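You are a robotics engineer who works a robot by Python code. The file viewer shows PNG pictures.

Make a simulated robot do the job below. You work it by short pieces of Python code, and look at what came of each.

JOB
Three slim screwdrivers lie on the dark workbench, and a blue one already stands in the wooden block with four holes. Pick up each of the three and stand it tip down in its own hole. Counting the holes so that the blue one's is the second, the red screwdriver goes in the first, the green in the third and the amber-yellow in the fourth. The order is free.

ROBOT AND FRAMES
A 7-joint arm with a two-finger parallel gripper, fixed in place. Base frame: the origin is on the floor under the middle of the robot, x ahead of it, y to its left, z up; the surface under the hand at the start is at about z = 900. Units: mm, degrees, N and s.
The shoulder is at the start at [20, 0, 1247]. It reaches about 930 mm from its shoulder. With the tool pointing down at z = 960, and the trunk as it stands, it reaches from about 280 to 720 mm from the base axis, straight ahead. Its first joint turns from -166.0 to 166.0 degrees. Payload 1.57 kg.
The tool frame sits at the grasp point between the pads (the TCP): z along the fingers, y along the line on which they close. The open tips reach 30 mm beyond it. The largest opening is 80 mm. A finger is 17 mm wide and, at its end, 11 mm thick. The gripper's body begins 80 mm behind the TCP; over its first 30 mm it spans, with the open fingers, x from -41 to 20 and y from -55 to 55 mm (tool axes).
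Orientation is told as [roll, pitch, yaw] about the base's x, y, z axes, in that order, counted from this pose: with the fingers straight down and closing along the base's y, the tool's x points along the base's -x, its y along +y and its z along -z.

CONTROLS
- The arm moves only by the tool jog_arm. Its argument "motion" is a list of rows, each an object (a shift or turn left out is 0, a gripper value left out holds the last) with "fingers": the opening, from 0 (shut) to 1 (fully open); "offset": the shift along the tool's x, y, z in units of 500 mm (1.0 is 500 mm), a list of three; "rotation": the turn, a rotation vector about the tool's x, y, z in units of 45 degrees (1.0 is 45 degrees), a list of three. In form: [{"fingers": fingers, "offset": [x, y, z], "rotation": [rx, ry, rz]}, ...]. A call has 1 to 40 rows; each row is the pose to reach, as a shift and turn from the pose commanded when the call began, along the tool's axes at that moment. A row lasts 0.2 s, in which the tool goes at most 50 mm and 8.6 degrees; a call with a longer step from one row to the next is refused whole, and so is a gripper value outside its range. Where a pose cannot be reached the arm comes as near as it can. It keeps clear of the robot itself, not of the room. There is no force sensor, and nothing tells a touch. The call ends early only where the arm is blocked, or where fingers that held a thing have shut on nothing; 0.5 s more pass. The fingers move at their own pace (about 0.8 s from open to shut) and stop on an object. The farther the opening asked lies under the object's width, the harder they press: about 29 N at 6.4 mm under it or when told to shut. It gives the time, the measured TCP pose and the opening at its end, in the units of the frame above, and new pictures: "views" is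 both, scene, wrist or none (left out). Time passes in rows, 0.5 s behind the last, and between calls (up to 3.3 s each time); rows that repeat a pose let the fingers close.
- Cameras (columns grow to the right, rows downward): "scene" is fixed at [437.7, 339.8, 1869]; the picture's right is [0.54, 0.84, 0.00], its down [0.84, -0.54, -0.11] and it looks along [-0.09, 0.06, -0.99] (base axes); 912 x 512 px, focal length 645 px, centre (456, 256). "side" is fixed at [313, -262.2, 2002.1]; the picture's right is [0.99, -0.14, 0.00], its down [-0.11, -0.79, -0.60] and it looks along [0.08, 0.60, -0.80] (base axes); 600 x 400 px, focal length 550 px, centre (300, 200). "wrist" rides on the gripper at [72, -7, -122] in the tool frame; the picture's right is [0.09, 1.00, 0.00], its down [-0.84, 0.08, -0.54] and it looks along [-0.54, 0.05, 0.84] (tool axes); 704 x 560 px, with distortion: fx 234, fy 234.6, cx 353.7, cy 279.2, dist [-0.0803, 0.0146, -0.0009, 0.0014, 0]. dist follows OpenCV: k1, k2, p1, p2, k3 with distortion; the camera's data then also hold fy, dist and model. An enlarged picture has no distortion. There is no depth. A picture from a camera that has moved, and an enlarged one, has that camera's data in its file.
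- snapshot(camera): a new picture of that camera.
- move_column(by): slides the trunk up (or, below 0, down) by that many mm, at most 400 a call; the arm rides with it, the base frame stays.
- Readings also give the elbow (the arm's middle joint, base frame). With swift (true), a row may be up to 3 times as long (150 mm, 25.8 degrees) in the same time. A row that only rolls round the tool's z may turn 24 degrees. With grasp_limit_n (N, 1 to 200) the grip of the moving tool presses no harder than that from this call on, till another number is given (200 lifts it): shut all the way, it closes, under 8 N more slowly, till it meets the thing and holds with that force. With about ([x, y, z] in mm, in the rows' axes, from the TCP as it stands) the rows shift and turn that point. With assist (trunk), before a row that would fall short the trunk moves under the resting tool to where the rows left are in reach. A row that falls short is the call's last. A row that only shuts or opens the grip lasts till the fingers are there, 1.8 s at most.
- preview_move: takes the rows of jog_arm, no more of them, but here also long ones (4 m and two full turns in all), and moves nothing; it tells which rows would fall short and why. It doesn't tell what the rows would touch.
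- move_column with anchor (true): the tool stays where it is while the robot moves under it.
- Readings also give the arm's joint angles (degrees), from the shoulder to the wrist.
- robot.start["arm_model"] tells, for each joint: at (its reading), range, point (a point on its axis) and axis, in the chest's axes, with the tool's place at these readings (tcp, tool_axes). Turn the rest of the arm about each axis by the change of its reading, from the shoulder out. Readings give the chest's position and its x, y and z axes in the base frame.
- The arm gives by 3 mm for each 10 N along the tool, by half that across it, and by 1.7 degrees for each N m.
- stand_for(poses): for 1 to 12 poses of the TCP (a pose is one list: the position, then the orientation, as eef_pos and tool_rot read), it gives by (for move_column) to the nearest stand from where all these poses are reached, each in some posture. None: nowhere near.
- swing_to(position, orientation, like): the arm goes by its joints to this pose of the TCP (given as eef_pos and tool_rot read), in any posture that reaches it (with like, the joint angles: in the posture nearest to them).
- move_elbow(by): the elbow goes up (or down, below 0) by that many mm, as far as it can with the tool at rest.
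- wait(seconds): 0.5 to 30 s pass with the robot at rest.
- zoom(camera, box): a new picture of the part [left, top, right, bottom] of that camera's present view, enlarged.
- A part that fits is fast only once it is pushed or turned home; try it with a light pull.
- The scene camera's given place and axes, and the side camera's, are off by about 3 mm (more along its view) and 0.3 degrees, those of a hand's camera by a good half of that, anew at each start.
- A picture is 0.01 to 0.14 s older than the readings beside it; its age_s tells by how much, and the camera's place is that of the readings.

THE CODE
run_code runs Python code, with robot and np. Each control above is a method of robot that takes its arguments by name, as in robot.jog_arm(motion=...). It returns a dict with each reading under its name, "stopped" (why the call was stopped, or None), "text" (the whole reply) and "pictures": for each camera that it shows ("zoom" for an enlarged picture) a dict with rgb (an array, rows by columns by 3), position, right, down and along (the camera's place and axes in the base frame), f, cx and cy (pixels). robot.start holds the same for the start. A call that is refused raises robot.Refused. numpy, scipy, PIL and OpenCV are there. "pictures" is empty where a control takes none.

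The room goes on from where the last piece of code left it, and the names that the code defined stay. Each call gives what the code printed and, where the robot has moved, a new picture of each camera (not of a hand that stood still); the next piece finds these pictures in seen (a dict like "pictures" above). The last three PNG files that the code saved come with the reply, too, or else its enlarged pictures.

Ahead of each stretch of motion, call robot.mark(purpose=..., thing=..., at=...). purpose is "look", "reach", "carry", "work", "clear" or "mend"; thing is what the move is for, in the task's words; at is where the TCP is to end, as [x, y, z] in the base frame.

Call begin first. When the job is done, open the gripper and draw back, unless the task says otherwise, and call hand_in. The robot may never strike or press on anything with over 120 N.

Request:
begin()

```text
The code runs in /workdir/runs/start0.
t: 0.0
eef_pos: [273.1, 381.3, 1209.0]
tool_rot: [0.0, 0.0, 0.0]
grip_width: 79.8
joint angles: [-52.6, 18.6, 4.8, 102.0, -1.8, 59.5, 58.0]
elbow: [109.5, 117.3, 1575.8]
trunk travel left (down, up): [-427.0, 53.0]
chest position: [0.1, 0.3, 1246.0]
chest axes: [[1.0, 0.0, 0.0], [0.0, 1.0, 0.0], [0.0, 0.0, 1.0]]
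at 0 s; pictures: scene, wrist, side
```

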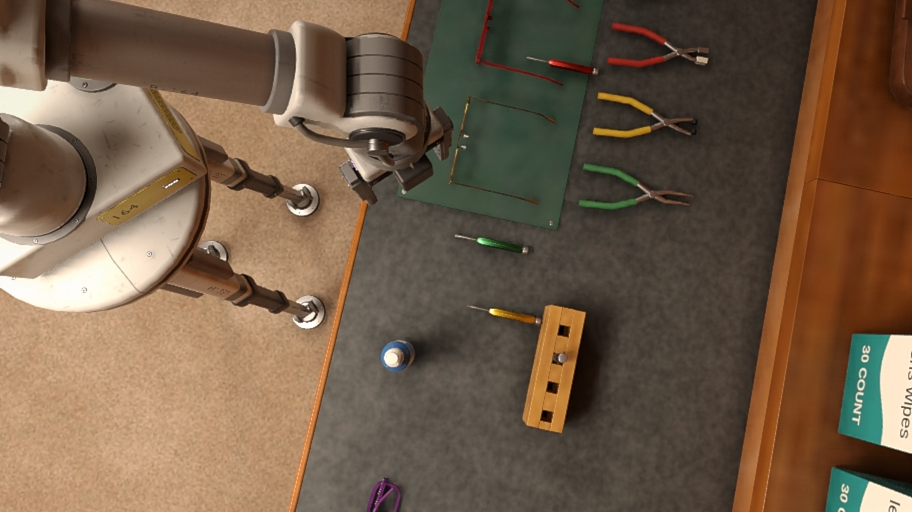

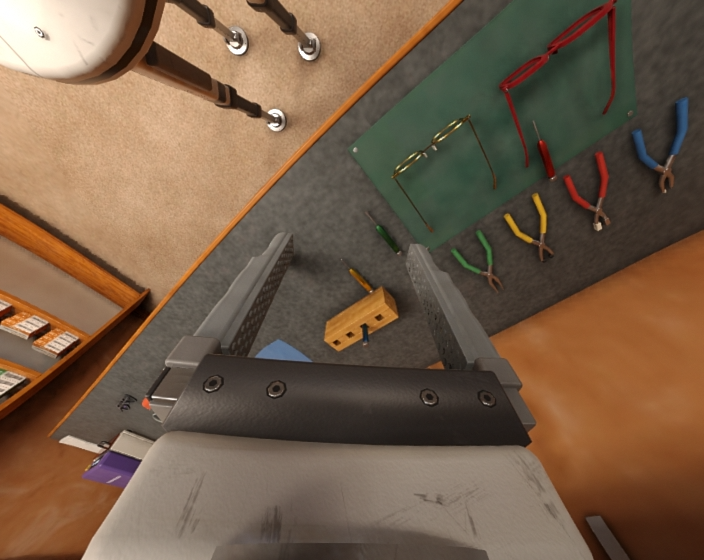

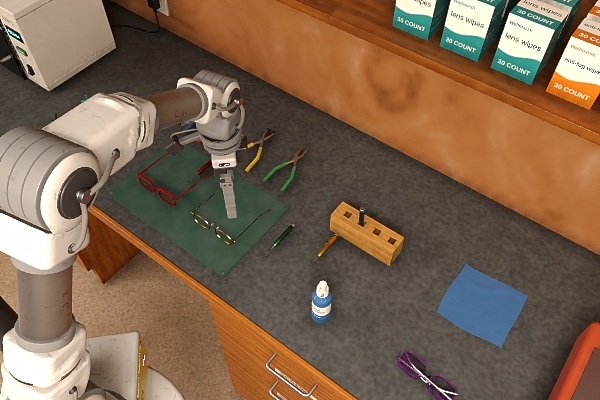

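```python
print(robot.start.keys())
for k,v in robot.start.items():
    if k!='pictures': print(k, v)
for k,v in robot.start['pictures'].items():
    print(k,{a:b for a,b in v.items() if a!='rgb'})
z1=robot.zoom(camera='scene',box=[500,290,620,440])
z2=robot.zoom(camera='side',box=[305,185,425,275])
z3=robot.zoom(camera='wrist',box=[310,250,420,360])
for z in (z1,z2,z3):
    print({a:(b if a!='rgb' else b.shape) for a,b in z['pictures']['zoom'].items()})
```

```text
dict_keys(['stopped', 'text', 't', 'eef_pos', 'tool_rot', 'grip_width', 'joint angles', 'elbow', 'trunk travel left (down, up)', 'chest position', 'chest axes', 'pictures', 'arm_model'])
stopped None
text t: 0.0
eef_pos: [273.1, 381.3, 1209.0]
tool_rot: [0.0, 0.0, 0.0]
grip_width: 79.8
joint angles: [-52.6, 18.6, 4.8, 102.0, -1.8, 59.5, 58.0]
elbow: [109.5, 117.3, 1575.8]
trunk travel left (down, up): [-427.0, 53.0]
chest position: [0.1, 0.3, 1246.0]
chest axes: [[1.0, 0.0, 0.0], [0.0, 1.0, 0.0], [0.0, 0.0, 1.0]]
t 0.0
eef_pos [273.1, 381.3, 1209.0]
tool_rot [0.0, 0.0, 0.0]
grip_width 79.8
joint angles [-52.6, 18.6, 4.8, 102.0, -1.8, 59.5, 58.0]
elbow [109.5, 117.3, 1575.8]
trunk travel left (down, up) [-427.0, 53.0]
chest position [0.1, 0.3, 1246.0]
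chest axes [[1.0, 0.0, 0.0], [0.0, 1.0, 0.0], [0.0, 0.0, 1.0]]
arm_model {'at': [-52.58, 18.56, 4.81, 101.97, -1.78, 59.54, 58.03], 'range': [[-164.0, 164.0], [-84.0, 118.0], [-147.0, 147.0], [2.0, 147.0], [-164.0, 164.0], [-115.0, 115.0], [-172.0, 172.0]], 'point': [[20.0, 0.0, -140.0], [20.0, 0.0, 0.0], [40.9, 27.3, 102.4], [107.0, 118.4, 330.4], [166.7, 212.1, 304.7], [272.2, 381.2, 187.5], [272.2, 381.2, 117.5]], 'axis': [[0.0, 0.0, -1.0], [-0.7942, 0.6077, 0.0], [0.1935, 0.2528, 0.948], [-0.8397, 0.5424, 0.0267], [0.4563, 0.7313, -0.5069], [-0.8484, 0.5293, 0.0], [0.0, 0.0, -1.0]], 'slides': [False, False, False, False, False, False, False], 'tcp': [272.2, 381.2, -37.5], 'tool_axes': [[-1.0, -0.0001, 0.0], [-0.0001, 1.0, 0.0], [0.0, 0.0, -1.0]]}
scene {'position': array([ 437.7,  339.8, 1869. ]), 'right': array([0.5383, 0.8427, 0.    ]), 'down': array([ 0.838 , -0.5353, -0.1063]), 'along': array([-0.0896,  0.0572, -0.9943]), 'f': 645.0, 'cx': 456.0, 'cy': 256.0, 'age_s': 0.091}
wrist {'position': array([ 199.8,  375.4, 1330. ]), 'right': array([-9.250e-02,  9.957e-01, -2.000e-04]), 'down': array([0.8375, 0.078 , 0.5409]), 'along': array([ 0.5386,  0.0498, -0.8411]), 'f': 234.0, 'cx': 353.7, 'cy': 279.2, 'fy': 234.6, 'dist': array([-0.0803,  0.0146, -0.0009,  0.0014,  0.    ]), 'model': 'radial', 'age_s': 0.037}
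side {'position': array([ 313. , -262.2, 2002.1]), 'right': array([ 0.9906, -0.1368,  0.    ]), 'down': array([-0.109 , -0.789 , -0.6046]), 'along': array([ 0.0827,  0.5989, -0.7965]), 'f': 549.5, 'cx': 300.0, 'cy': 200.0, 'age_s': 0.071}
{'position': array([ 437.7,  339.8, 1869. ]), 'right': array([0.5383, 0.8427, 0.    ]), 'down': array([ 0.838 , -0.5353, -0.1063]), 'along': array([-0.0896,  0.0572, -0.9943]), 'f': 2201.5, 'cx': 101.0, 'cy': -116.1, 'age_s': 0.091, 'rgb': (512, 912, 3)}
{'position': array([ 313. , -262.2, 2002.1]), 'right': array([ 0.9906, -0.1368,  0.    ]), 'down': array([-0.109 , -0.789 , -0.6046]), 'along': array([ 0.0827,  0.5989, -0.7965]), 'f': 2442.2, 'cx': 11.1, 'cy': 66.7, 'age_s': 0.071, 'rgb': (400, 600, 3)}
{'position': array([ 199.8,  375.4, 1330. ]), 'right': array([-9.250e-02,  9.957e-01, -2.000e-04]), 'down': array([0.8375, 0.078 , 0.5409]), 'along': array([ 0.5386,  0.0498, -0.8411]), 'f': 1185.8, 'cx': 293.7, 'cy': 148.2, 'age_s': 0.037, 'rgb': (563, 704, 3)}
at 0 s; pictures: 002_zoom.png, 003_zoom.png, 004_zoom.png
```

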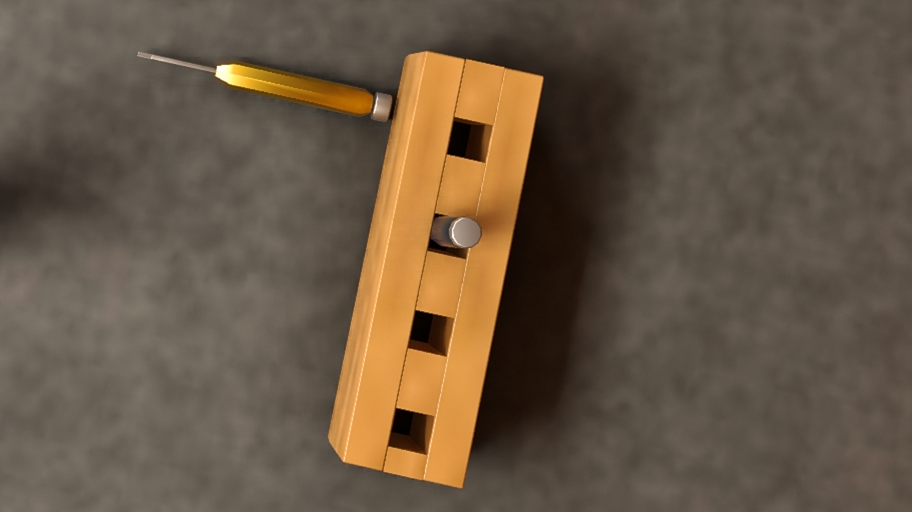

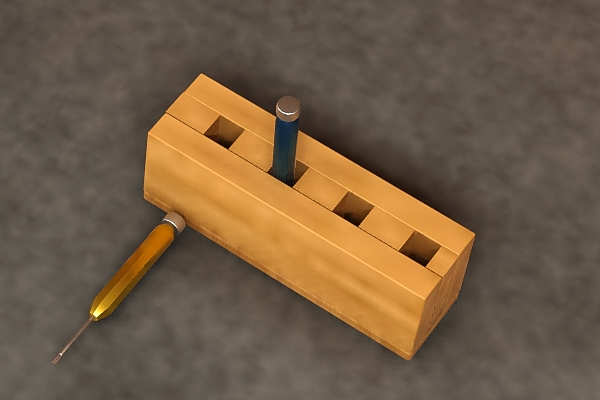

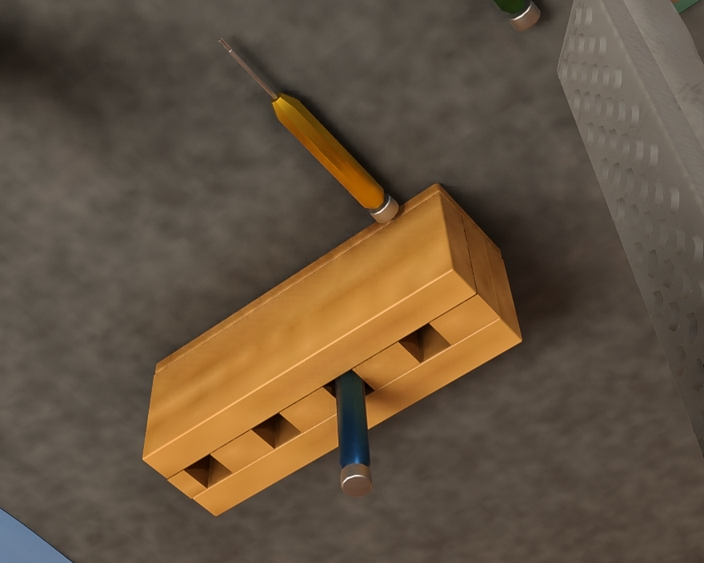

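```python
import cv2
from PIL import Image
from scipy.spatial.transform import Rotation as Rot
def Z(cam,box):
    return robot.zoom(camera=cam,box=box)['pictures']['zoom']
B_sc,B_si,B_wr=[z['pictures']['zoom'] for z in (z1,z2,z3)]
def ray(p,uv):
    u,v=uv
    if p.get('dist') is not None:
        K=np.array([[p['f'],0,p['cx']],[0,p['fy'],p['cy']],[0,0,1]])
        x,y=cv2.undistortPointsIter(np.array([[[u,v]]],float),K,np.array(p['dist']),None,None,(3,100,1e-9))[0,0]
    else:
        x=(u-p['cx'])/p['f']; y=(v-p['cy'])/p['f']
    d=np.array(p['along'])+x*np.array(p['right'])+y*np.array(p['down'])
    return np.array(p['position'],float), d/np.linalg.norm(d)
def tri(*obs):
    A=np.zeros((3,3));b=np.zeros(3);R=[]
    for p,uv in obs:
        o,d=ray(p,uv);M=np.eye(3)-np.outer(d,d);A+=M;b+=M@o;R.append((o,M))
    X=np.linalg.solve(A,b)
    return X.round(1),[round(float(np.linalg.norm(M@(X-o))),1) for o,M in R]
def onz(p,uv,z):
    o,d=ray(p,uv);return o+d*(z-o[2])/d[2]
def proj(p,X):
    q=np.array(X,float)-p['position'];x,y,z=q@p['right'],q@p['down'],q@p['along']
    if p.get('dist') is not None:
        K=np.array([[p['f'],0,p['cx']],[0,p['fy'],p['cy']],[0,0,1]])
        return cv2.projectPoints(np.array([[x,y,z]]),np.zeros(3),np.zeros(3),K,np.array(p['dist']))[0][0,0]
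    return np.array([p['cx']+p['f']*x/z,p['cy']+p['f']*y/z])
G_sc=Z('scene',[440,215,545,275])
G_si=Z('side',[245,210,320,270])
G_wr=Z('wrist',[345,195,425,265])
```

```text
at 0 s; pictures: 005_zoom.png, 006_zoom.png, 007_zoom.png
```

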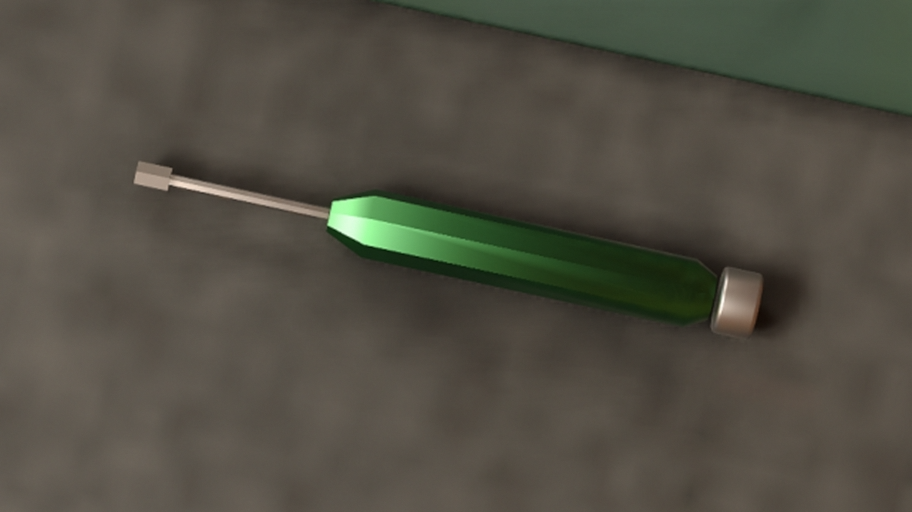

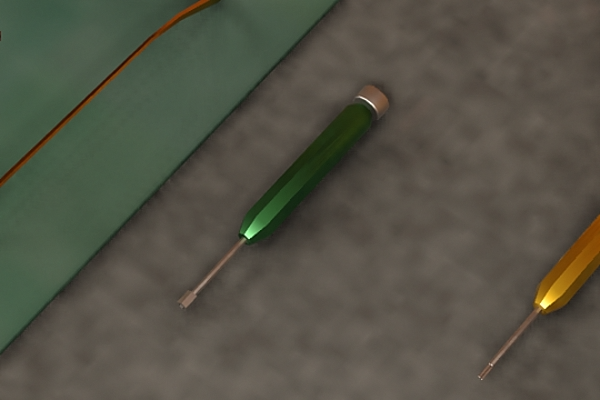

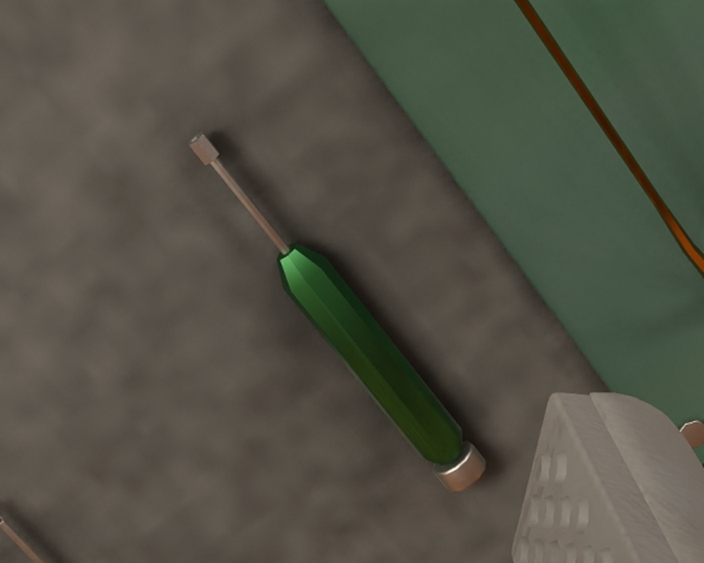

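```python
R_sc=Z('scene',[500,25,640,105])
R_si=Z('side',[160,130,250,200])
R_wr=Z('wrist',[490,100,600,200])
```

```text
at 0 s; pictures: 008_zoom.png, 009_zoom.png, 010_zoom.png
```

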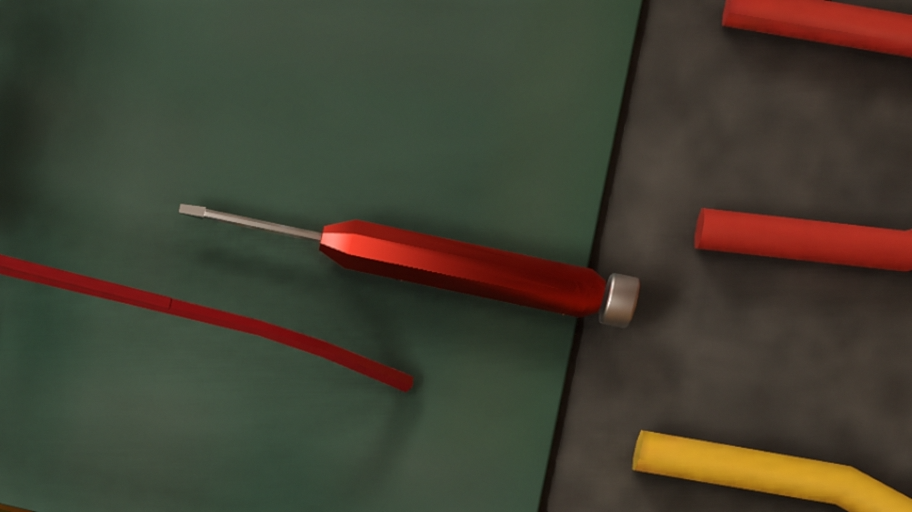

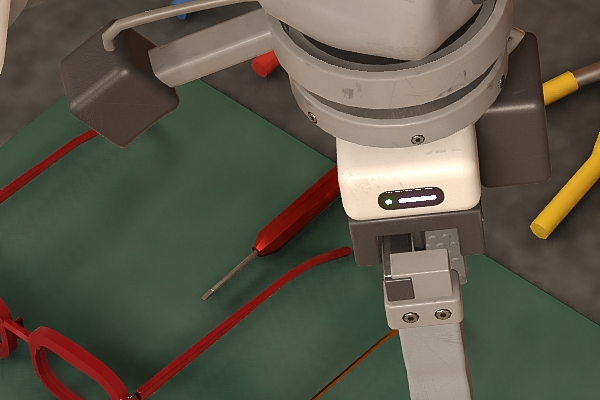

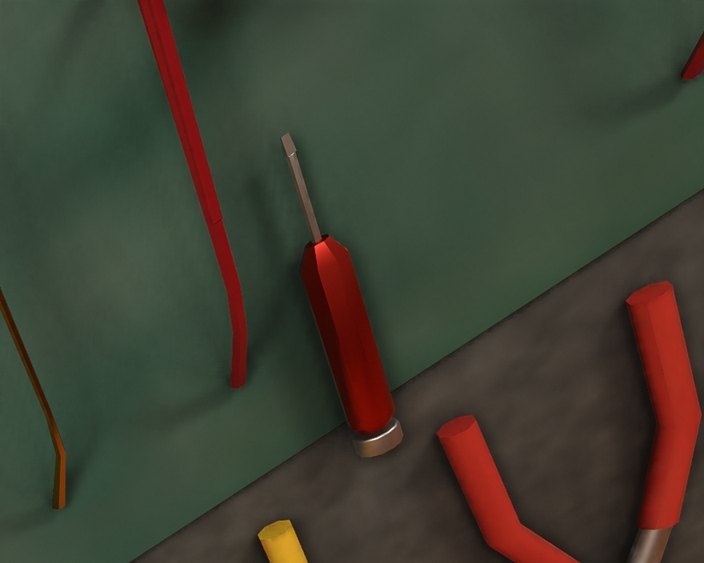

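```python
pts={
'g_tip':[(G_sc,(136,172)),(G_si,(182,304)),(G_wr,(197,139))],
'g_neck':[(G_sc,(329,213)),(G_si,(244,239)),(G_wr,(287,252))],
'g_cap':[(G_sc,(737,302)),(G_si,(372,101)),(G_wr,(461,468))],
'r_tip':[(R_sc,(180,208)),(R_si,(204,297)),(R_wr,(285,135))],
'r_neck':[(R_sc,(322,237)),(R_si,(256,252)),(R_wr,(318,240))],
'r_cap':[(R_sc,(620,300)),(R_wr,(378,438))],
'temple_end':[(R_sc,(412,384)),(R_si,(350,251)),(R_wr,(238,386))],
'temple_j':[(R_sc,(170,303)),(R_wr,(215,223))],
'redpl':[(R_sc,(699,229)),(R_wr,(457,427))],
'yelpl':[(R_sc,(637,451)),(R_wr,(275,530)),(R_si,(539,232))],
'a_tip':[(B_sc,(138,54)),(B_si,(54,362)),(B_wr,(221,39))],
'a_neck':[(B_sc,(216,70)),(B_si,(92,317)),(B_wr,(277,97))],
'a_cap':[(B_sc,(381,107)),(B_si,(174,222)),(B_wr,(385,209))],
'c1':[(B_sc,(427,52)),(B_si,(148,133)),(B_wr,(453,267))],
'c2':[(B_sc,(544,76)),(B_si,(201,73)),(B_wr,(521,341))],
'c3':[(B_sc,(463,488)),(B_si,(475,233)),(B_wr,(217,516))],
'c4':[(B_sc,(344,462)),(B_si,(425,299)),(B_wr,(143,459))],
'b1':[(B_sc,(408,56)),(B_si,(144,198)),(B_wr,(438,183))],
'b4':[(B_sc,(329,441)),(B_si,(409,360)),(B_wr,(157,364))],
'blue':[(B_sc,(465,232)),(B_si,(288,105)),(B_wr,(357,485))],
}
for k,v in pts.items():
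    print(k,*tri(*v), '| sc+wr',*tri(*[o for o in v if o[0]['position'][2]!=2002.1]))
```

```text
g_tip [323.4 410.  909. ] [0.9, 0.4, 1.3] | sc+wr [323.6 410.  906.5] [0.9, 0.9]
g_neck [347.9 434.5 907.9] [1.0, 0.3, 1.2] | sc+wr [348.1 434.6 906.7] [1.1, 1.1]
g_cap [400.  486.6 908. ] [0.8, 0.4, 1.2] | sc+wr [400.2 486.7 906.7] [1.0, 1.0]
r_tip [150.8 652.4 912.2] [0.4, 1.1, 1.4] | sc+wr [149.6 654.2 907.4] [0.3, 0.3]
r_neck [174.5 678.4 909.3] [0.2, 0.6, 0.9] | sc+wr [174.1 679.3 907. ] [0.3, 0.3]
r_cap [226.6 730.6 908.1] [0.6, 0.6] | sc+wr [226.6 730.6 908.1] [0.6, 0.6]
temple_end [216.1 678.  904.2] [0.6, 0.4, 0.8] | sc+wr [215.9 678.3 903.2] [0.6, 0.6]
temple_j [173.7 633.1 925.6] [0.7, 0.7] | sc+wr [173.7 633.1 925.6] [0.7, 0.7]
redpl [221.1 758.3 904.7] [0.4, 0.4] | sc+wr [221.1 758.3 904.7] [0.4, 0.4]
yelpl [273.1 721.4 877.4] [19.0, 15.4, 32.9] | sc+wr [259.2 714.6 904.2] [0.5, 0.5]
a_tip [422.1 367.9 907.6] [0.8, 0.6, 1.4] | sc+wr [422.4 367.6 905.6] [1.0, 1.0]
a_neck [446.3 392.4 907.4] [1.1, 0.3, 1.2] | sc+wr [446.6 392.4 906.5] [1.1, 1.1]
a_cap [498.6 444.4 907.7] [0.7, 0.6, 1.3] | sc+wr [498.9 444.3 906.5] [1.0, 1.0]
c1 [486.3 466.7 961.1] [1.0, 0.7, 1.5] | sc+wr [486.9 466.7 959.6] [1.2, 1.2]
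c2 [520.7 501.  962.5] [1.5, 0.4, 1.8] | sc+wr [521.  501.  961.6] [1.6, 1.6]
c3 [640.2 382.1 961.9] [1.1, 0.4, 1.5] | sc+wr [640.7 381.9 961.1] [1.3, 1.3]
c4 [605.7 347.2 961.9] [1.2, 0.4, 1.5] | sc+wr [606.2 347.  961. ] [1.3, 1.3]
b1 [486.8 466.9 901. ] [1.2, 0.2, 1.4] | sc+wr [487.1 466.9 900.3] [1.3, 1.3]
b4 [605.8 347.5 901.2] [1.2, 0.7, 1.6] | sc+wr [606.8 347.2 899.4] [1.2, 1.2]
blue [ 548.4  433.  1019.9] [0.7, 0.5, 1.2] | sc+wr [ 548.6  432.9 1019.2] [0.9, 0.9]
at 0 s; pictures: none, as the robot has not moved
```

```python
H_sc=Z('scene',[260,10,480,215])
H_si=Z('side',[140,60,290,225])
H_b=Z('scene',[525,315,595,430])
```

```text
at 0 s; pictures: 011_zoom.png, 012_zoom.png, 013_zoom.png
```

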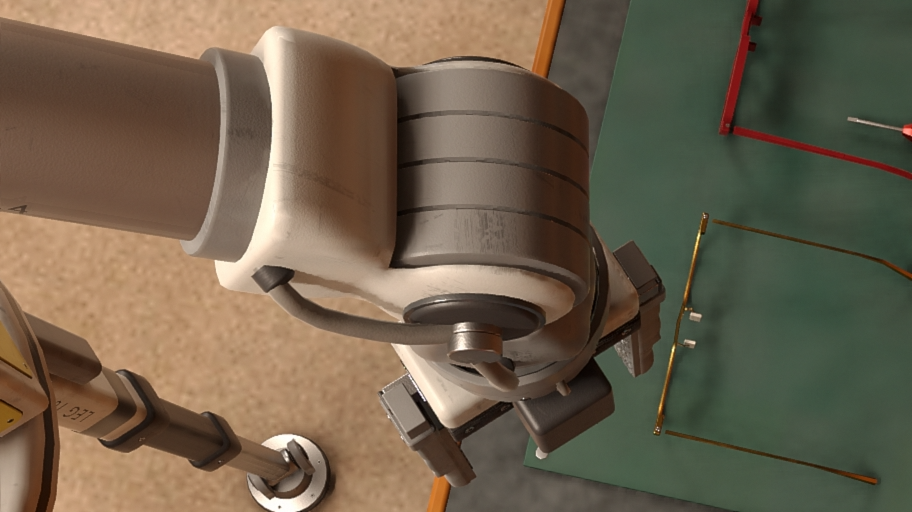

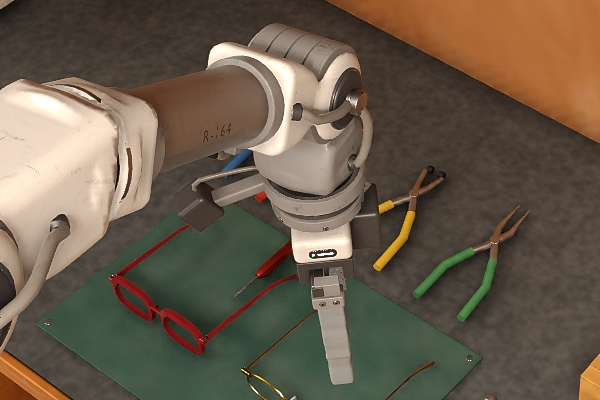

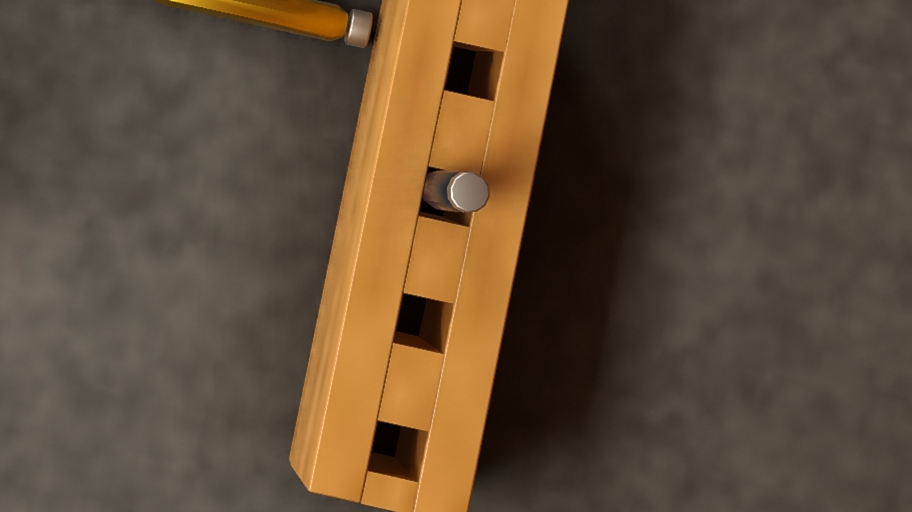

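```python
holes={
1:[[(B_sc,(454,118)),(B_si,(203,133)),(B_wr,(428,323))],[(B_sc,(492,125)),(B_si,(220,114)),(B_wr,(451,346))],[(B_sc,(485,163)),(B_si,(246,129)),(B_wr,(420,363))],[(B_sc,(446,154)),(B_si,(228,149)),(B_wr,(398,341))]],
3:[[(B_sc,(415,310)),(B_si,(332,211)),(B_wr,(279,413))],[(B_sc,(454,318)),(B_si,(349,190)),(B_wr,(301,432))],[(B_sc,(446,356)),(B_si,(375,206)),(B_wr,(273,449))],[(B_sc,(407,348)),(B_si,(358,227)),(B_wr,(251,430))]],
4:[[(B_sc,(395,407)),(B_si,(399,250)),(B_wr,(209,454))],[(B_sc,(435,416)),(B_si,(415,230)),(B_wr,(232,472))],[(B_sc,(427,455)),(B_si,(442,246)),(B_wr,(205,488))],[(B_sc,(387,446)),(B_si,(425,267)),(B_wr,(183,470))]]}
HC={}
for h,cs in holes.items():
    P=np.array([tri(*c)[0] for c in cs]);HC[h]=P.mean(0)
    print(h,P.mean(0),np.linalg.norm(P-np.roll(P,1,0),axis=1).round(1))
S=robot.start['pictures']
print('bottle top',tri((S['scene'],(394,356)),(S['side'],(323,283))))
print('box',tri((H_sc,(594,360)),(H_si,(376,184))))
# hand: project tool-frame grid
def Rtool(rpy):
    return Rot.from_euler('xyz',rpy,degrees=True).as_matrix()@np.diag([-1.,1,-1])
p0=np.array(robot.start['eef_pos']);R0=Rtool([0,0,0])
def draw(p,segs,name,scale=2):
    im=cv2.resize(p['rgb'],None,fx=scale,fy=scale,interpolation=cv2.INTER_CUBIC).copy()
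    for P,c in segs:
        uv=np.array([proj(p,x) for x in P])*scale
        cv2.polylines(im,[np.round(uv*16).astype(np.int32)],False,c,1,cv2.LINE_AA,4)
    Image.fromarray(im).save(name)
segs=[]
ang=np.linspace(0,2*np.pi,40)
for z in (-140,-155):
    segs.append(([p0+R0@np.array([40*np.cos(a),40*np.sin(a),z]) for a in ang],(0,255,0)))
for z in (-80,-110,-135):
    segs.append(([p0+R0@np.array([x,y,z]) for x,y in [(-41,-17),(-20,-17),(-20,17),(-41,17),(-41,-17)]],(255,255,0)))
for y in (-51,-40,40,51):
    segs.append(([p0+R0@np.array([x,y,z]) for x,z in [(-8.5,-60),(-8.5,30),(8.5,30),(8.5,-60)]],(0,255,255)))
ax6=np.array([-0.8484,0.5293,0]);f6=np.array([0.5293,0.8484,0])
for s in (-25,25):
    segs.append(([p0+np.array([0,0,225])+s*ax6+30*(np.cos(a)*f6+np.sin(a)*np.array([0,0,1])) for a in ang],(255,0,255)))
segs.append(([p0+R0@np.array([x,-7,z]) for x,z in [(72,-122),(100,-122),(100,-155),(72,-155),(72,-122)]],(255,0,0)))
draw(H_sc,segs,'a.png',1.5);draw(H_si,segs,'b.png')
```

```text
1 [525.625 461.1   962.95 ] [15.4 15.8 15.9 16.3]
3 [581.925 404.65  962.725] [15.8 15.9 15.7 15.8]
4 [610.075 376.4   962.6  ] [15.7 16.1 15.9 16.1]
bottle top (array([ 429.1,  252. , 1039.3]), [0.8, 0.8])
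box (array([ 306.5,  394.3, 1328.5]), [5.7, 5.7])
at 0 s; pictures: a.png, b.png
```

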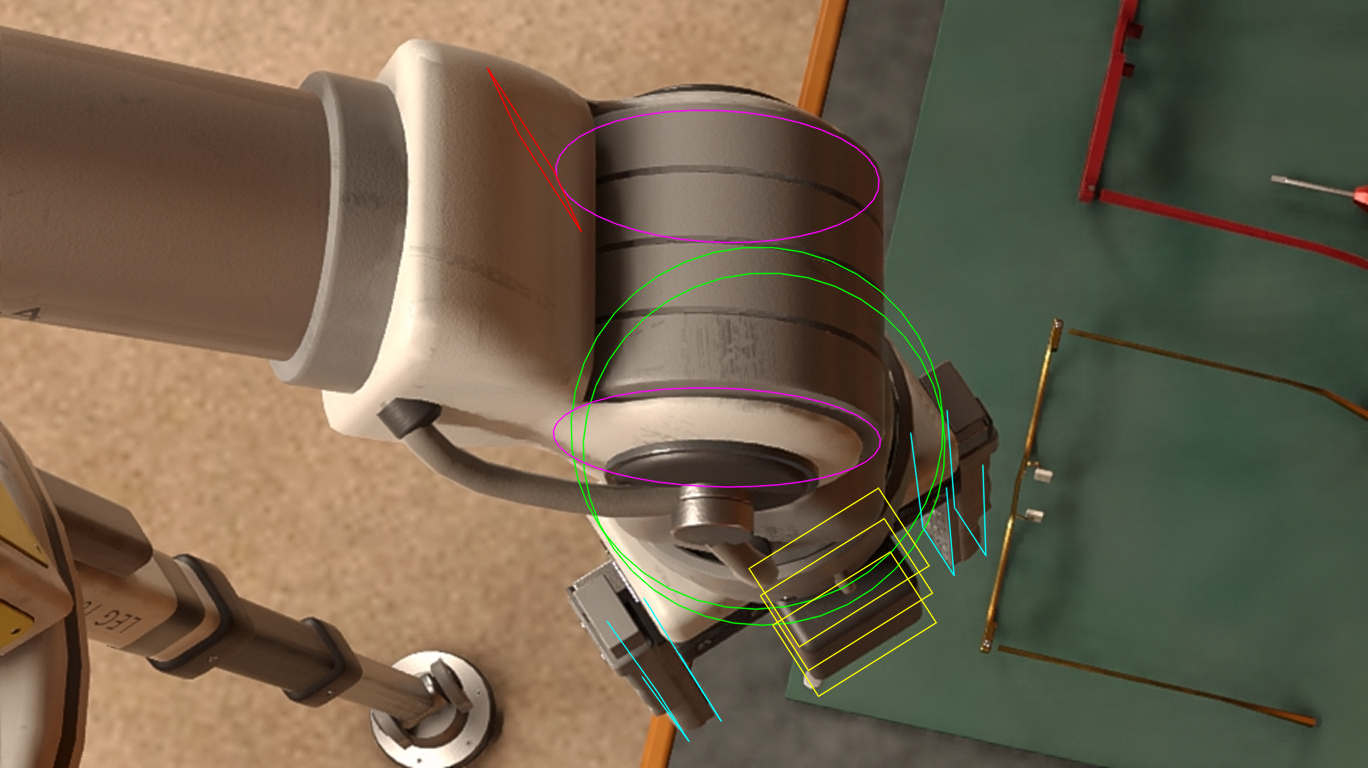

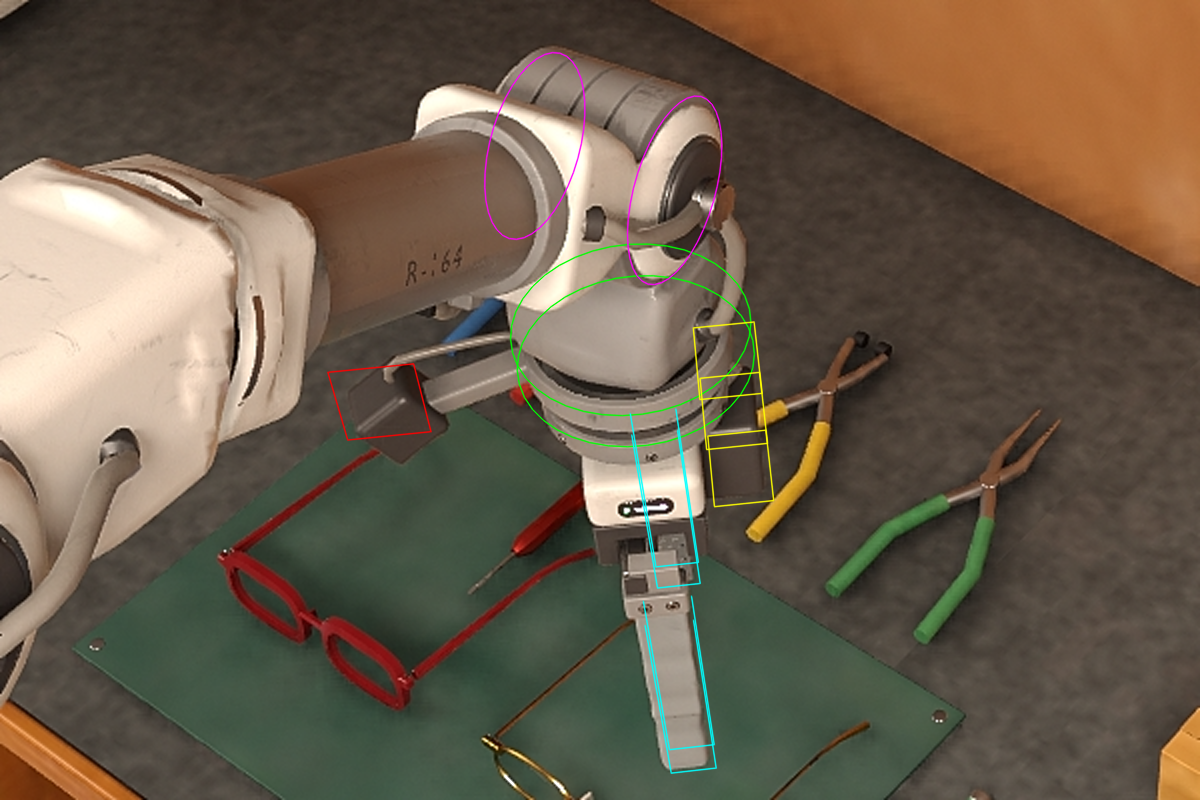

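```python
from scipy.spatial.transform import Slerp
from scipy.optimize import least_squares
AM=robot.start['arm_model']
def fk(q,chest=(0.1,0.3,1246.0),allp=False):
    R=np.eye(3);t=np.zeros(3);P=[]
    for i in range(7):
        a=np.array(AM['axis'][i]);a=a/np.linalg.norm(a);p=np.array(AM['point'][i])
        P.append(R@p+t+chest)
        Ri=Rot.from_rotvec(a*np.radians(q[i]-AM['at'][i])).as_matrix()
        t=R@(p-Ri@p)+t;R=R@Ri
    pos=R@np.array(AM['tcp'])+t+chest;RR=R@np.array(AM['tool_axes']).T
    return (pos,RR,np.array(P)) if allp else (pos,RR)
def rpy(R): return Rot.from_matrix(R@np.diag([-1.,1,-1])).as_euler('xyz',degrees=True)
def Rpose(az,out,flip=False,side=0):
    # fingers lean 'out' degrees from straight down toward azimuth az; flip puts the camera on the far/upper side
    R=Rot.from_euler('z',az,degrees=True).as_matrix()@Rot.from_euler('x',side,degrees=True).as_matrix()@Rot.from_euler('y',-out,degrees=True).as_matrix()@np.diag([-1.,1,-1])
    return R@np.diag([-1.,-1,1]) if flip else R
def ik(p,R,q0,chest=(0.1,0.3,1246.0)):
    lo,hi=np.array(AM['range']).T
    def f(q):
        pp,RR=fk(q,chest)
        return np.r_[pp-p,200*Rot.from_matrix(RR@R.T).as_rotvec(),0.002*(q-q0),0.003*q[2]]
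    s=least_squares(f,np.clip(q0,lo+.01,hi-.01),bounds=(lo,hi))
    return s.x,np.linalg.norm(s.fun[:6])
U=np.array([1,1,0])/2**.5;V=np.array([-1,1,0])/2**.5;EZ=np.array([0,0,1.])
def tcp_for(g,R,d=24.5): return np.array(g)-d*R[:,2]
q0=np.array(AM['at'])
plan={
'a_pick':(632*U-38.3*V+906.3*EZ,Rpose(45,-13),q0),
'a_ins':(np.r_[HC[4][:2],982],Rpose(5,77),q0),
'g_pick':(597*U+61.2*V+906.3*EZ,Rpose(45,-25),q0),
'g_ins':(np.r_[HC[3][:2],986],Rpose(20,65),q0),
'r_pick':(645*U+356.5*V+908.3*EZ,Rpose(45,12,True),np.array([-75,88,0,15,0,70,150.])),
'r_pick2':(645*U+356.5*V+908.3*EZ,Rpose(45,12,True),np.array([-75,88,0,15,0,70,-150.])),
'r_ins':(np.r_[HC[1][:2],990],Rpose(33,99,True),np.array([-45,70,0,100,0,-90,150.])),
'r_ins2':(np.r_[HC[1][:2],990],Rpose(33,99,True),np.array([-45,70,0,100,0,-90,-150.])),
}
for k,(g,R,qq) in plan.items():
    p=tcp_for(g,R)
    if 'ins' in k and k[0]!='r': qq=np.array([-45,60,0,100,0,-80,0.])
    q,e=ik(p,R,qq)
    print(k,p.round(0),rpy(R).round(0),q.round(0),round(e,2),'wrist',fk(q,allp=True)[2][5].round(0))
    print('   ',robot.stand_for(poses=[list(map(float,np.r_[p,rpy(R)]))])['text'])
```

```text
a_pick [478. 424. 930.] [ 0. 13. 45.] [-41.  79.   5.  40.  -6.  74.  -0.] 0.0 wrist [ 514.  459. 1149.]
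    by: None
a_ins [586. 374. 988.] [ -0. -77.   5.] [-42.  69.   4.  91.  44. -65. -17.] 0.0 wrist [ 368.  355. 1038.]
    by: 0.0
g_pick [386. 473. 929.] [-0. 25. 45.] [-51.  90.   4.  20.  -1.  95.   7.] 0.0 wrist [ 453.  540. 1132.]
    by: None
g_ins [561. 397. 996.] [  0. -65.  20.] [-43.  60.   0. 100.  29. -47. -11.] 0.0 wrist [ 369.  327. 1091.]
    by: 0.0
r_pick [200. 705. 932.] [   0.   12. -135.] [-102.   91.  -73.   56.   90.   60.  172.] 39.98 wrist [ 180.  622. 1148.]
    by: None
r_pick2 [200. 705. 932.] [   0.   12. -135.] [ -78.   83.   -2.   30.   -5.   57. -144.] 0.0 wrist [ 167.  671. 1152.]
    by: None
r_ins [505. 448. 986.] [-180.   81.   33.] [-42.  79.   7.  93.   9. -92. 172.] 0.0 wrist [319. 327. 951.]
    by: 0.0
r_ins2 [505. 448. 986.] [-180.   81.   33.] [ -58.   80.  -12.   93.   24.  -87. -172.] 0.0 wrist [319. 327. 951.]
    by: 0.0
at 0 s; pictures: scene, wrist, side
```

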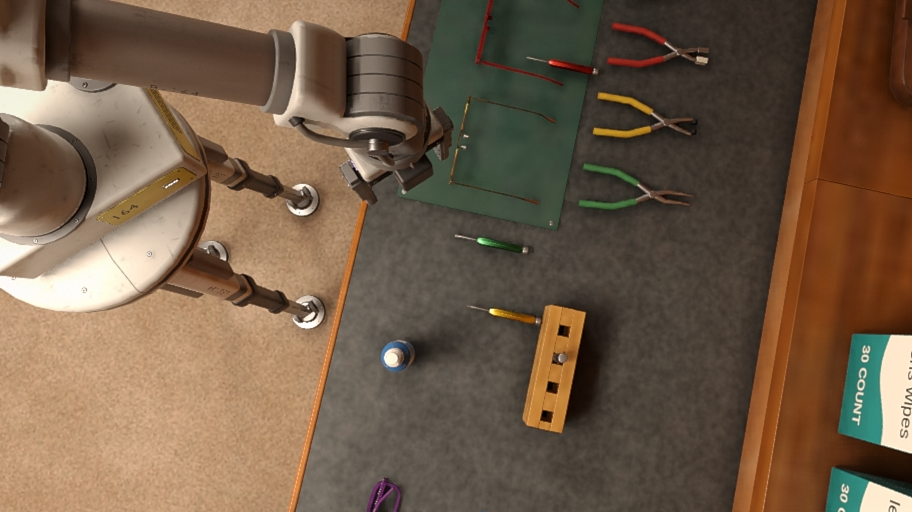

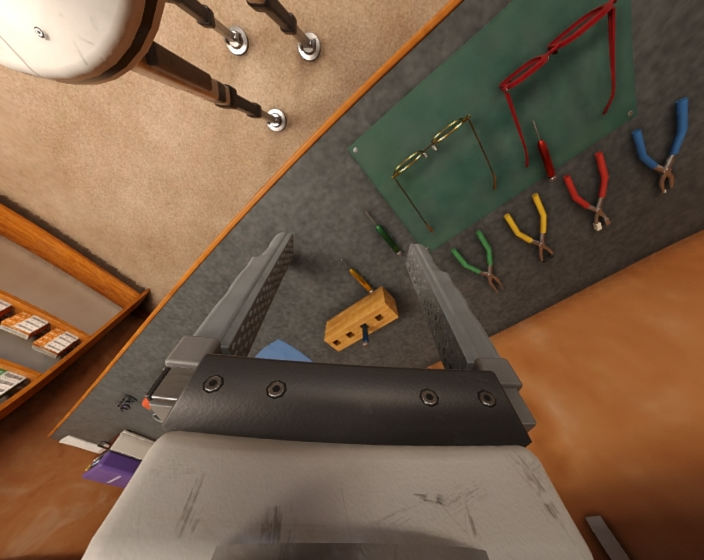

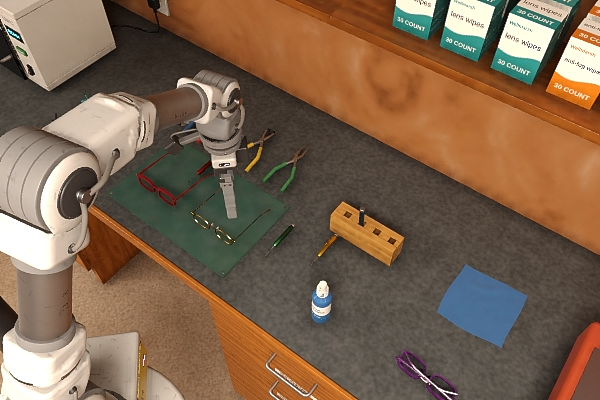

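```python
cmd={'p':np.array([272.6,381.4,1208.7]),'R':Rtool([0,0,0]),'f':1.0}
def rows_for(path):
    rows=[]
    for it in path:
        p,R=it[0],it[1]
        r={'offset':[float(x) for x in cmd['R'].T@(p-cmd['p'])/500],'rotation':[float(x) for x in Rot.from_matrix(cmd['R'].T@R).as_rotvec(degrees=True)/45]}
        if len(it)>2 and it[2] is not None: r['fingers']=float(it[2])
        rows.append(r)
    return rows
def prev(path):
    return robot.preview_move(motion=rows_for(path))['text']
for out in (0,-5,-10,-13,-16):
    R=Rpose(45,out);p=tcp_for(plan['a_pick'][0],R)
    print('amber',out,prev([(p-60*R[:,2],R),(p,R)]), robot.stand_for(poses=[list(map(float,np.r_[p,rpy(R)]))])['text'])
for out in (-10,-15,-20,-25):
    R=Rpose(45,out);p=tcp_for(plan['g_pick'][0],R)
    print('green',out,prev([(p-60*EZ*-1,R),(p,R)]), robot.stand_for(poses=[list(map(float,np.r_[p,rpy(R)]))])['text'])
for out in (10,12,15,20,25):
  for fl in (False,True):
    R=Rpose(45,out,fl);p=tcp_for(plan['r_pick'][0],R)
    print('red',out,fl,prev([(p-60*R[:,2],R),(p,R)]), robot.stand_for(poses=[list(map(float,np.r_[p,rpy(R)]))])['text'])
```

```text
amber 0 every row is in reach by: -100.0
amber -5 every row is in reach by: -100.0
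amber -10 every row is in reach by: -100.0
amber -13 every row is in reach by: None
amber -16 every row is in reach by: None
green -10 every row is in reach by: -100.0
green -15 every row is in reach by: -100.0
green -20 every row is in reach by: None
green -25 every row is in reach by: None
red 10 False every row is in reach by: None
red 10 True would fall short: row 1, 2 (row 1: joint 7 at its end (1 is at the shoulder); short by 37.0 mm and 12.0 degrees; another posture of the arm reaches the last pose; with assist the robot looks for a place from which the rows are in reach) by: None
red 12 False every row is in reach by: None
red 12 True would fall short: row 1, 2 (row 1: the arm would meet the robot's body; short by 35.0 mm and 12.0 degrees; another posture of the arm reaches the last pose; with assist the robot looks for a place from which the rows are in reach) by: None
red 15 False every row is in reach by: None
red 15 True would fall short: row 1, 2 (row 1: the arm would meet the robot's body; short by 36.0 mm and 12.0 degrees; another posture of the arm reaches the last pose; with assist the robot looks for a place from which the rows are in reach) by: None
red 20 False every row is in reach by: -100.0
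red 20 True would fall short: row 1, 2 (row 1: the arm would meet the robot's body; short by 38.0 mm and 13.0 degrees; another posture of the arm reaches the last pose; with assist the robot looks for a place from which the rows are in reach) by: -100.0
red 25 False every row is in reach by: -100.0
red 25 True would fall short: row 1, 2 (row 1: the arm would meet the robot's body; short by 42.0 mm and 15.0 degrees; another posture of the arm reaches the last pose; with assist the robot looks for a place from which the rows are in reach) by: -100.0
at 0 s; pictures: scene, wrist, side
```

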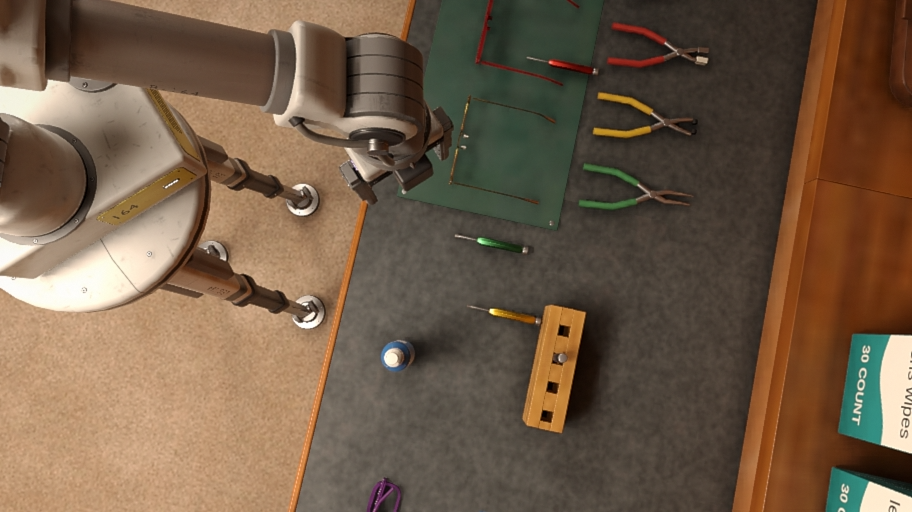

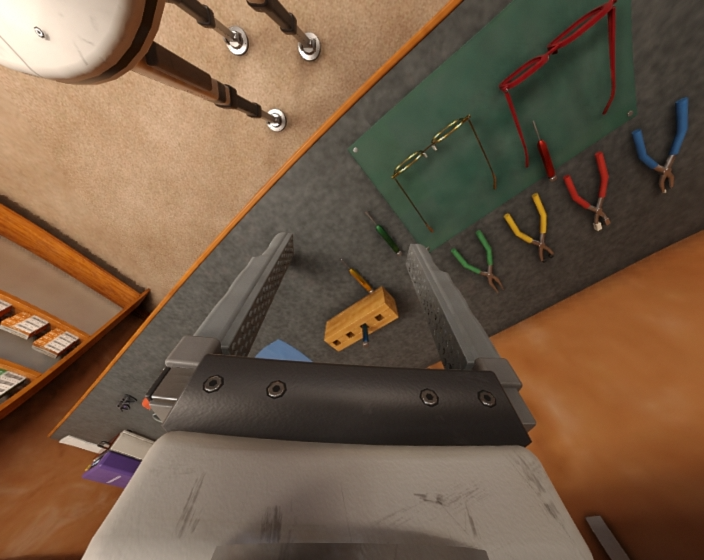

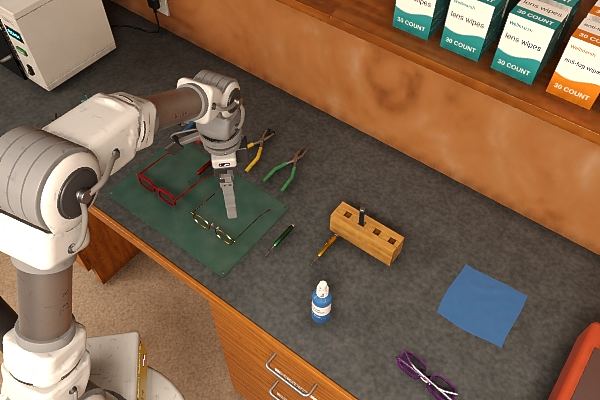

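```python
def P(g,R,d=24.5): return (tcp_for(g,R,d),R)
for out in (9,11,13):
  for az in (33,20):
    Rp=Rpose(45,out,True);g=plan['r_pick'][0]
    Ri=Rpose(az,90+out-2,True);gi=np.r_[HC[1][:2],992]
    path=[(np.array([330,450,1100.]),Rpose(75,0)),(np.array([260,580,1080.]),Rpose(150,0)),P(g-60*Rp[:,2],Rp),P(g,Rp),P(g+80*EZ,Rp),
      P(np.array([380,560,1090.]),Rpose(40,55,True)),P(gi+75*EZ,Ri),P(gi,Ri)]
    print(out,az,prev(path))
Ra=Rpose(45,-13);g=plan['a_pick'][0];Ri=Rpose(5,77);gi=plan['a_ins'][0]
Rg=Rpose(45,-20);gg=plan['g_pick'][0];Rgi=Rpose(15,70);ggi=plan['g_ins'][0]
path=[P(g-60*Ra[:,2],Ra),P(g,Ra),P(g+80*EZ,Ra),P(gi+75*EZ,Ri),P(gi,Ri),P(gi+80*EZ,Ri),P(gg+60*EZ,Rg),P(gg,Rg),P(gg+80*EZ,Rg),P(ggi+75*EZ,Rgi),P(ggi,Rgi)]
print(prev(path))
F1=Z('wrist',[240,215,340,295]);F2=Z('wrist',[370,225,470,305])
```

```text
9 33 would fall short: row 3, 4, 5, 6, 7, 8 (row 3: joint 7 at its end (1 is at the shoulder); short by 11.0 mm and 18.0 degrees; another posture of the arm reaches the last pose; with assist the robot looks for a place from which the rows are in reach)
9 20 would fall short: row 3, 4, 5, 6, 7, 8 (row 3: joint 7 at its end (1 is at the shoulder); short by 11.0 mm and 18.0 degrees; another posture of the arm reaches the last pose; with assist the robot looks for a place from which the rows are in reach)
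11 33 would fall short: row 3, 4, 5, 6, 7, 8 (row 3: joint 7 at its end (1 is at the shoulder); short by 9.0 mm and 16.0 degrees; another posture of the arm reaches the last pose; with assist the robot looks for a place from which the rows are in reach)
11 20 would fall short: row 3, 4, 5, 6, 7, 8 (row 3: joint 7 at its end (1 is at the shoulder); short by 9.0 mm and 16.0 degrees; another posture of the arm reaches the last pose; with assist the robot looks for a place from which the rows are in reach)
13 33 would fall short: row 3, 4, 5, 6, 7, 8 (row 3: joint 7 at its end (1 is at the shoulder); short by 9.0 mm and 15.0 degrees; another posture of the arm reaches the last pose; with assist the robot looks for a place from which the rows are in reach)
13 20 would fall short: row 3, 4, 5, 6, 7, 8 (row 3: joint 7 at its end (1 is at the shoulder); short by 9.0 mm and 15.0 degrees; another posture of the arm reaches the last pose; with assist the robot looks for a place from which the rows are in reach)
every row is in reach
at 0 s; pictures: scene, wrist, side, 069_zoom.png, 070_zoom.png
```

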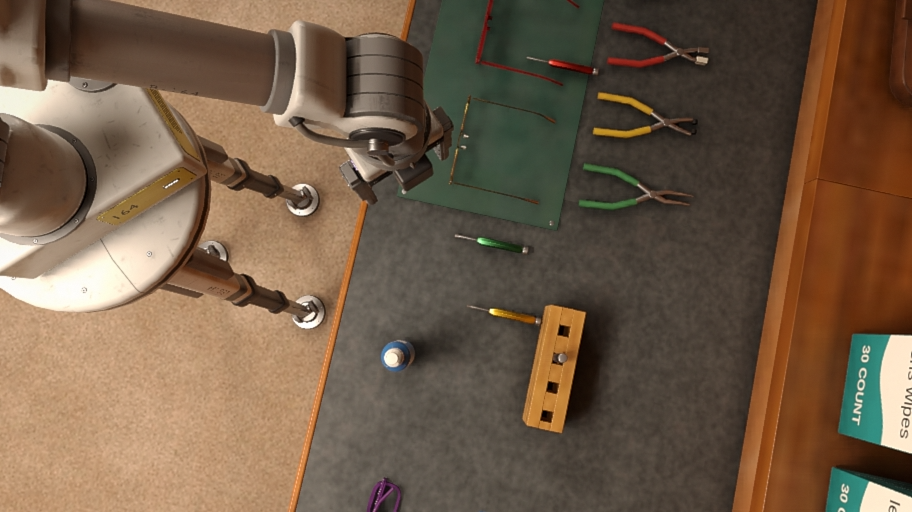

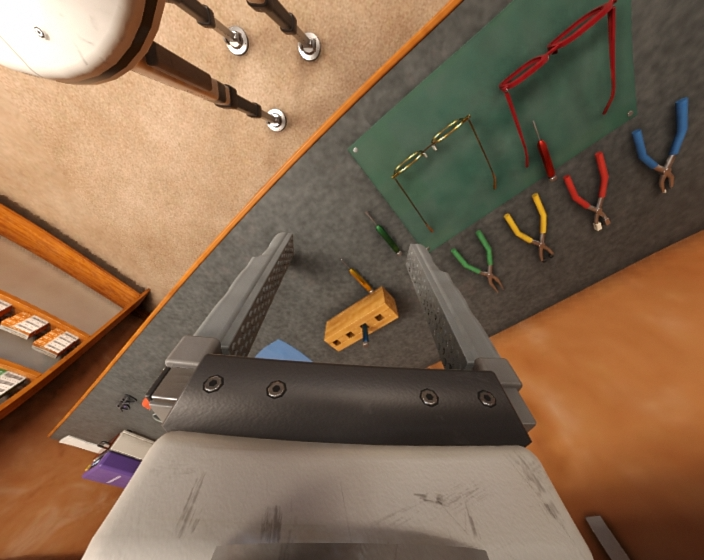

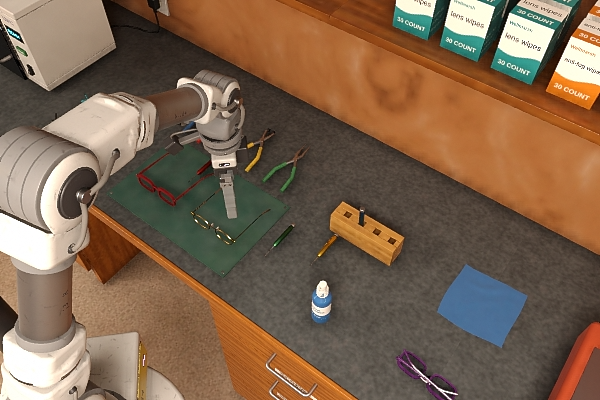

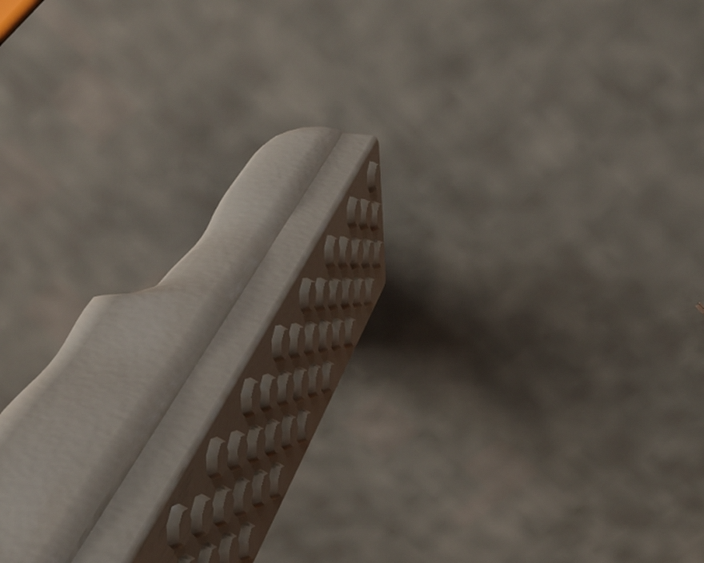

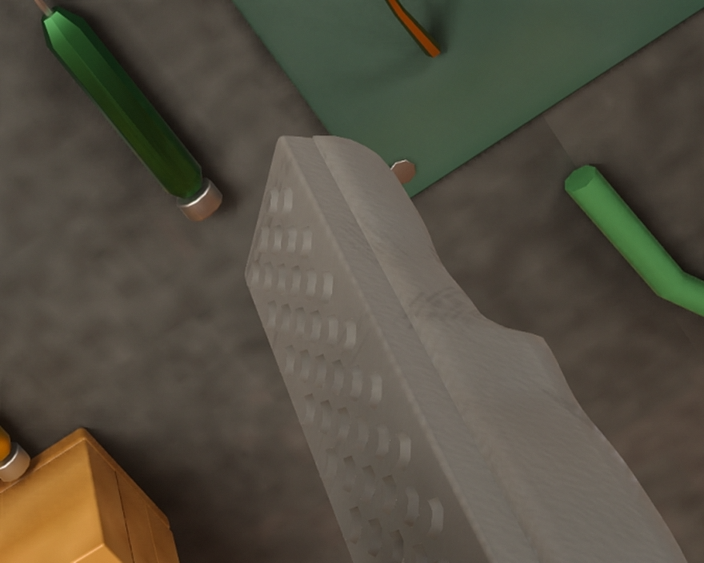

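```python
def rows_for(path):
    rows=[];last=np.zeros(3)
    for it in path:
        p,R=it[0],it[1]
        rv=Rot.from_matrix(cmd['R'].T@R).as_rotvec(degrees=True);n=np.linalg.norm(rv)
        if n>1e-6:
            alt=rv*(n-360)/n
            if np.linalg.norm(alt-last)<np.linalg.norm(rv-last): rv=alt
        last=rv
        r={'offset':[float(x) for x in cmd['R'].T@(p-cmd['p'])/500],'rotation':[float(x) for x in rv/45]}
        if len(it)>2 and it[2] is not None: r['fingers']=float(it[2])
        rows.append(r)
    return rows
for out in (9,11,13):
  for az in (33,20):
    Rp=Rpose(45,out,True);g=plan['r_pick'][0]
    Ri=Rpose(az,90+out-2,True);gi=np.r_[HC[1][:2],992]
    path=[(np.array([330,450,1100.]),Rpose(75,0)),(np.array([260,580,1080.]),Rpose(150,0)),P(g-60*Rp[:,2],Rp),P(g,Rp),P(g+80*EZ,Rp),
      P(np.array([380,560,1090.]),Rpose(40,55,True)),P(gi+75*EZ,Ri),P(gi,Ri)]
    print(out,az,prev(path))
for p,uv,X in [(F1,(378,137),(8.5,-40,30)),(F1,(385,280),(-8.5,-40,30)),(F2,(280,137),(8.5,40,30)),(F2,(245,278),(-8.5,40,30))]:
    print(X,proj(p,p0+R0@np.array(X)).round(0),uv,(R0.T@(onz(p,uv,p0[2]-30)-p0)).round(1))
print(R0.T@(F1['position']-p0))
```

```text
9 33 every row is in reach
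9 20 every row is in reach
11 33 every row is in reach
11 20 every row is in reach
13 33 every row is in reach
13 20 every row is in reach
(8.5, -40, 30) [399. 151.] (378, 137) [  9.8 -42.1  30. ]
(-8.5, -40, 30) [406. 301.] (385, 280) [ -6.2 -42.1  30. ]
(8.5, 40, 30) [277. 148.] (280, 137) [ 9.7 40.  30. ]
(-8.5, 40, 30) [242. 292.] (245, 278) [-6.8 40.  30. ]
[  73.3   -5.9 -121. ]
at 0 s; pictures: scene, wrist, side
```

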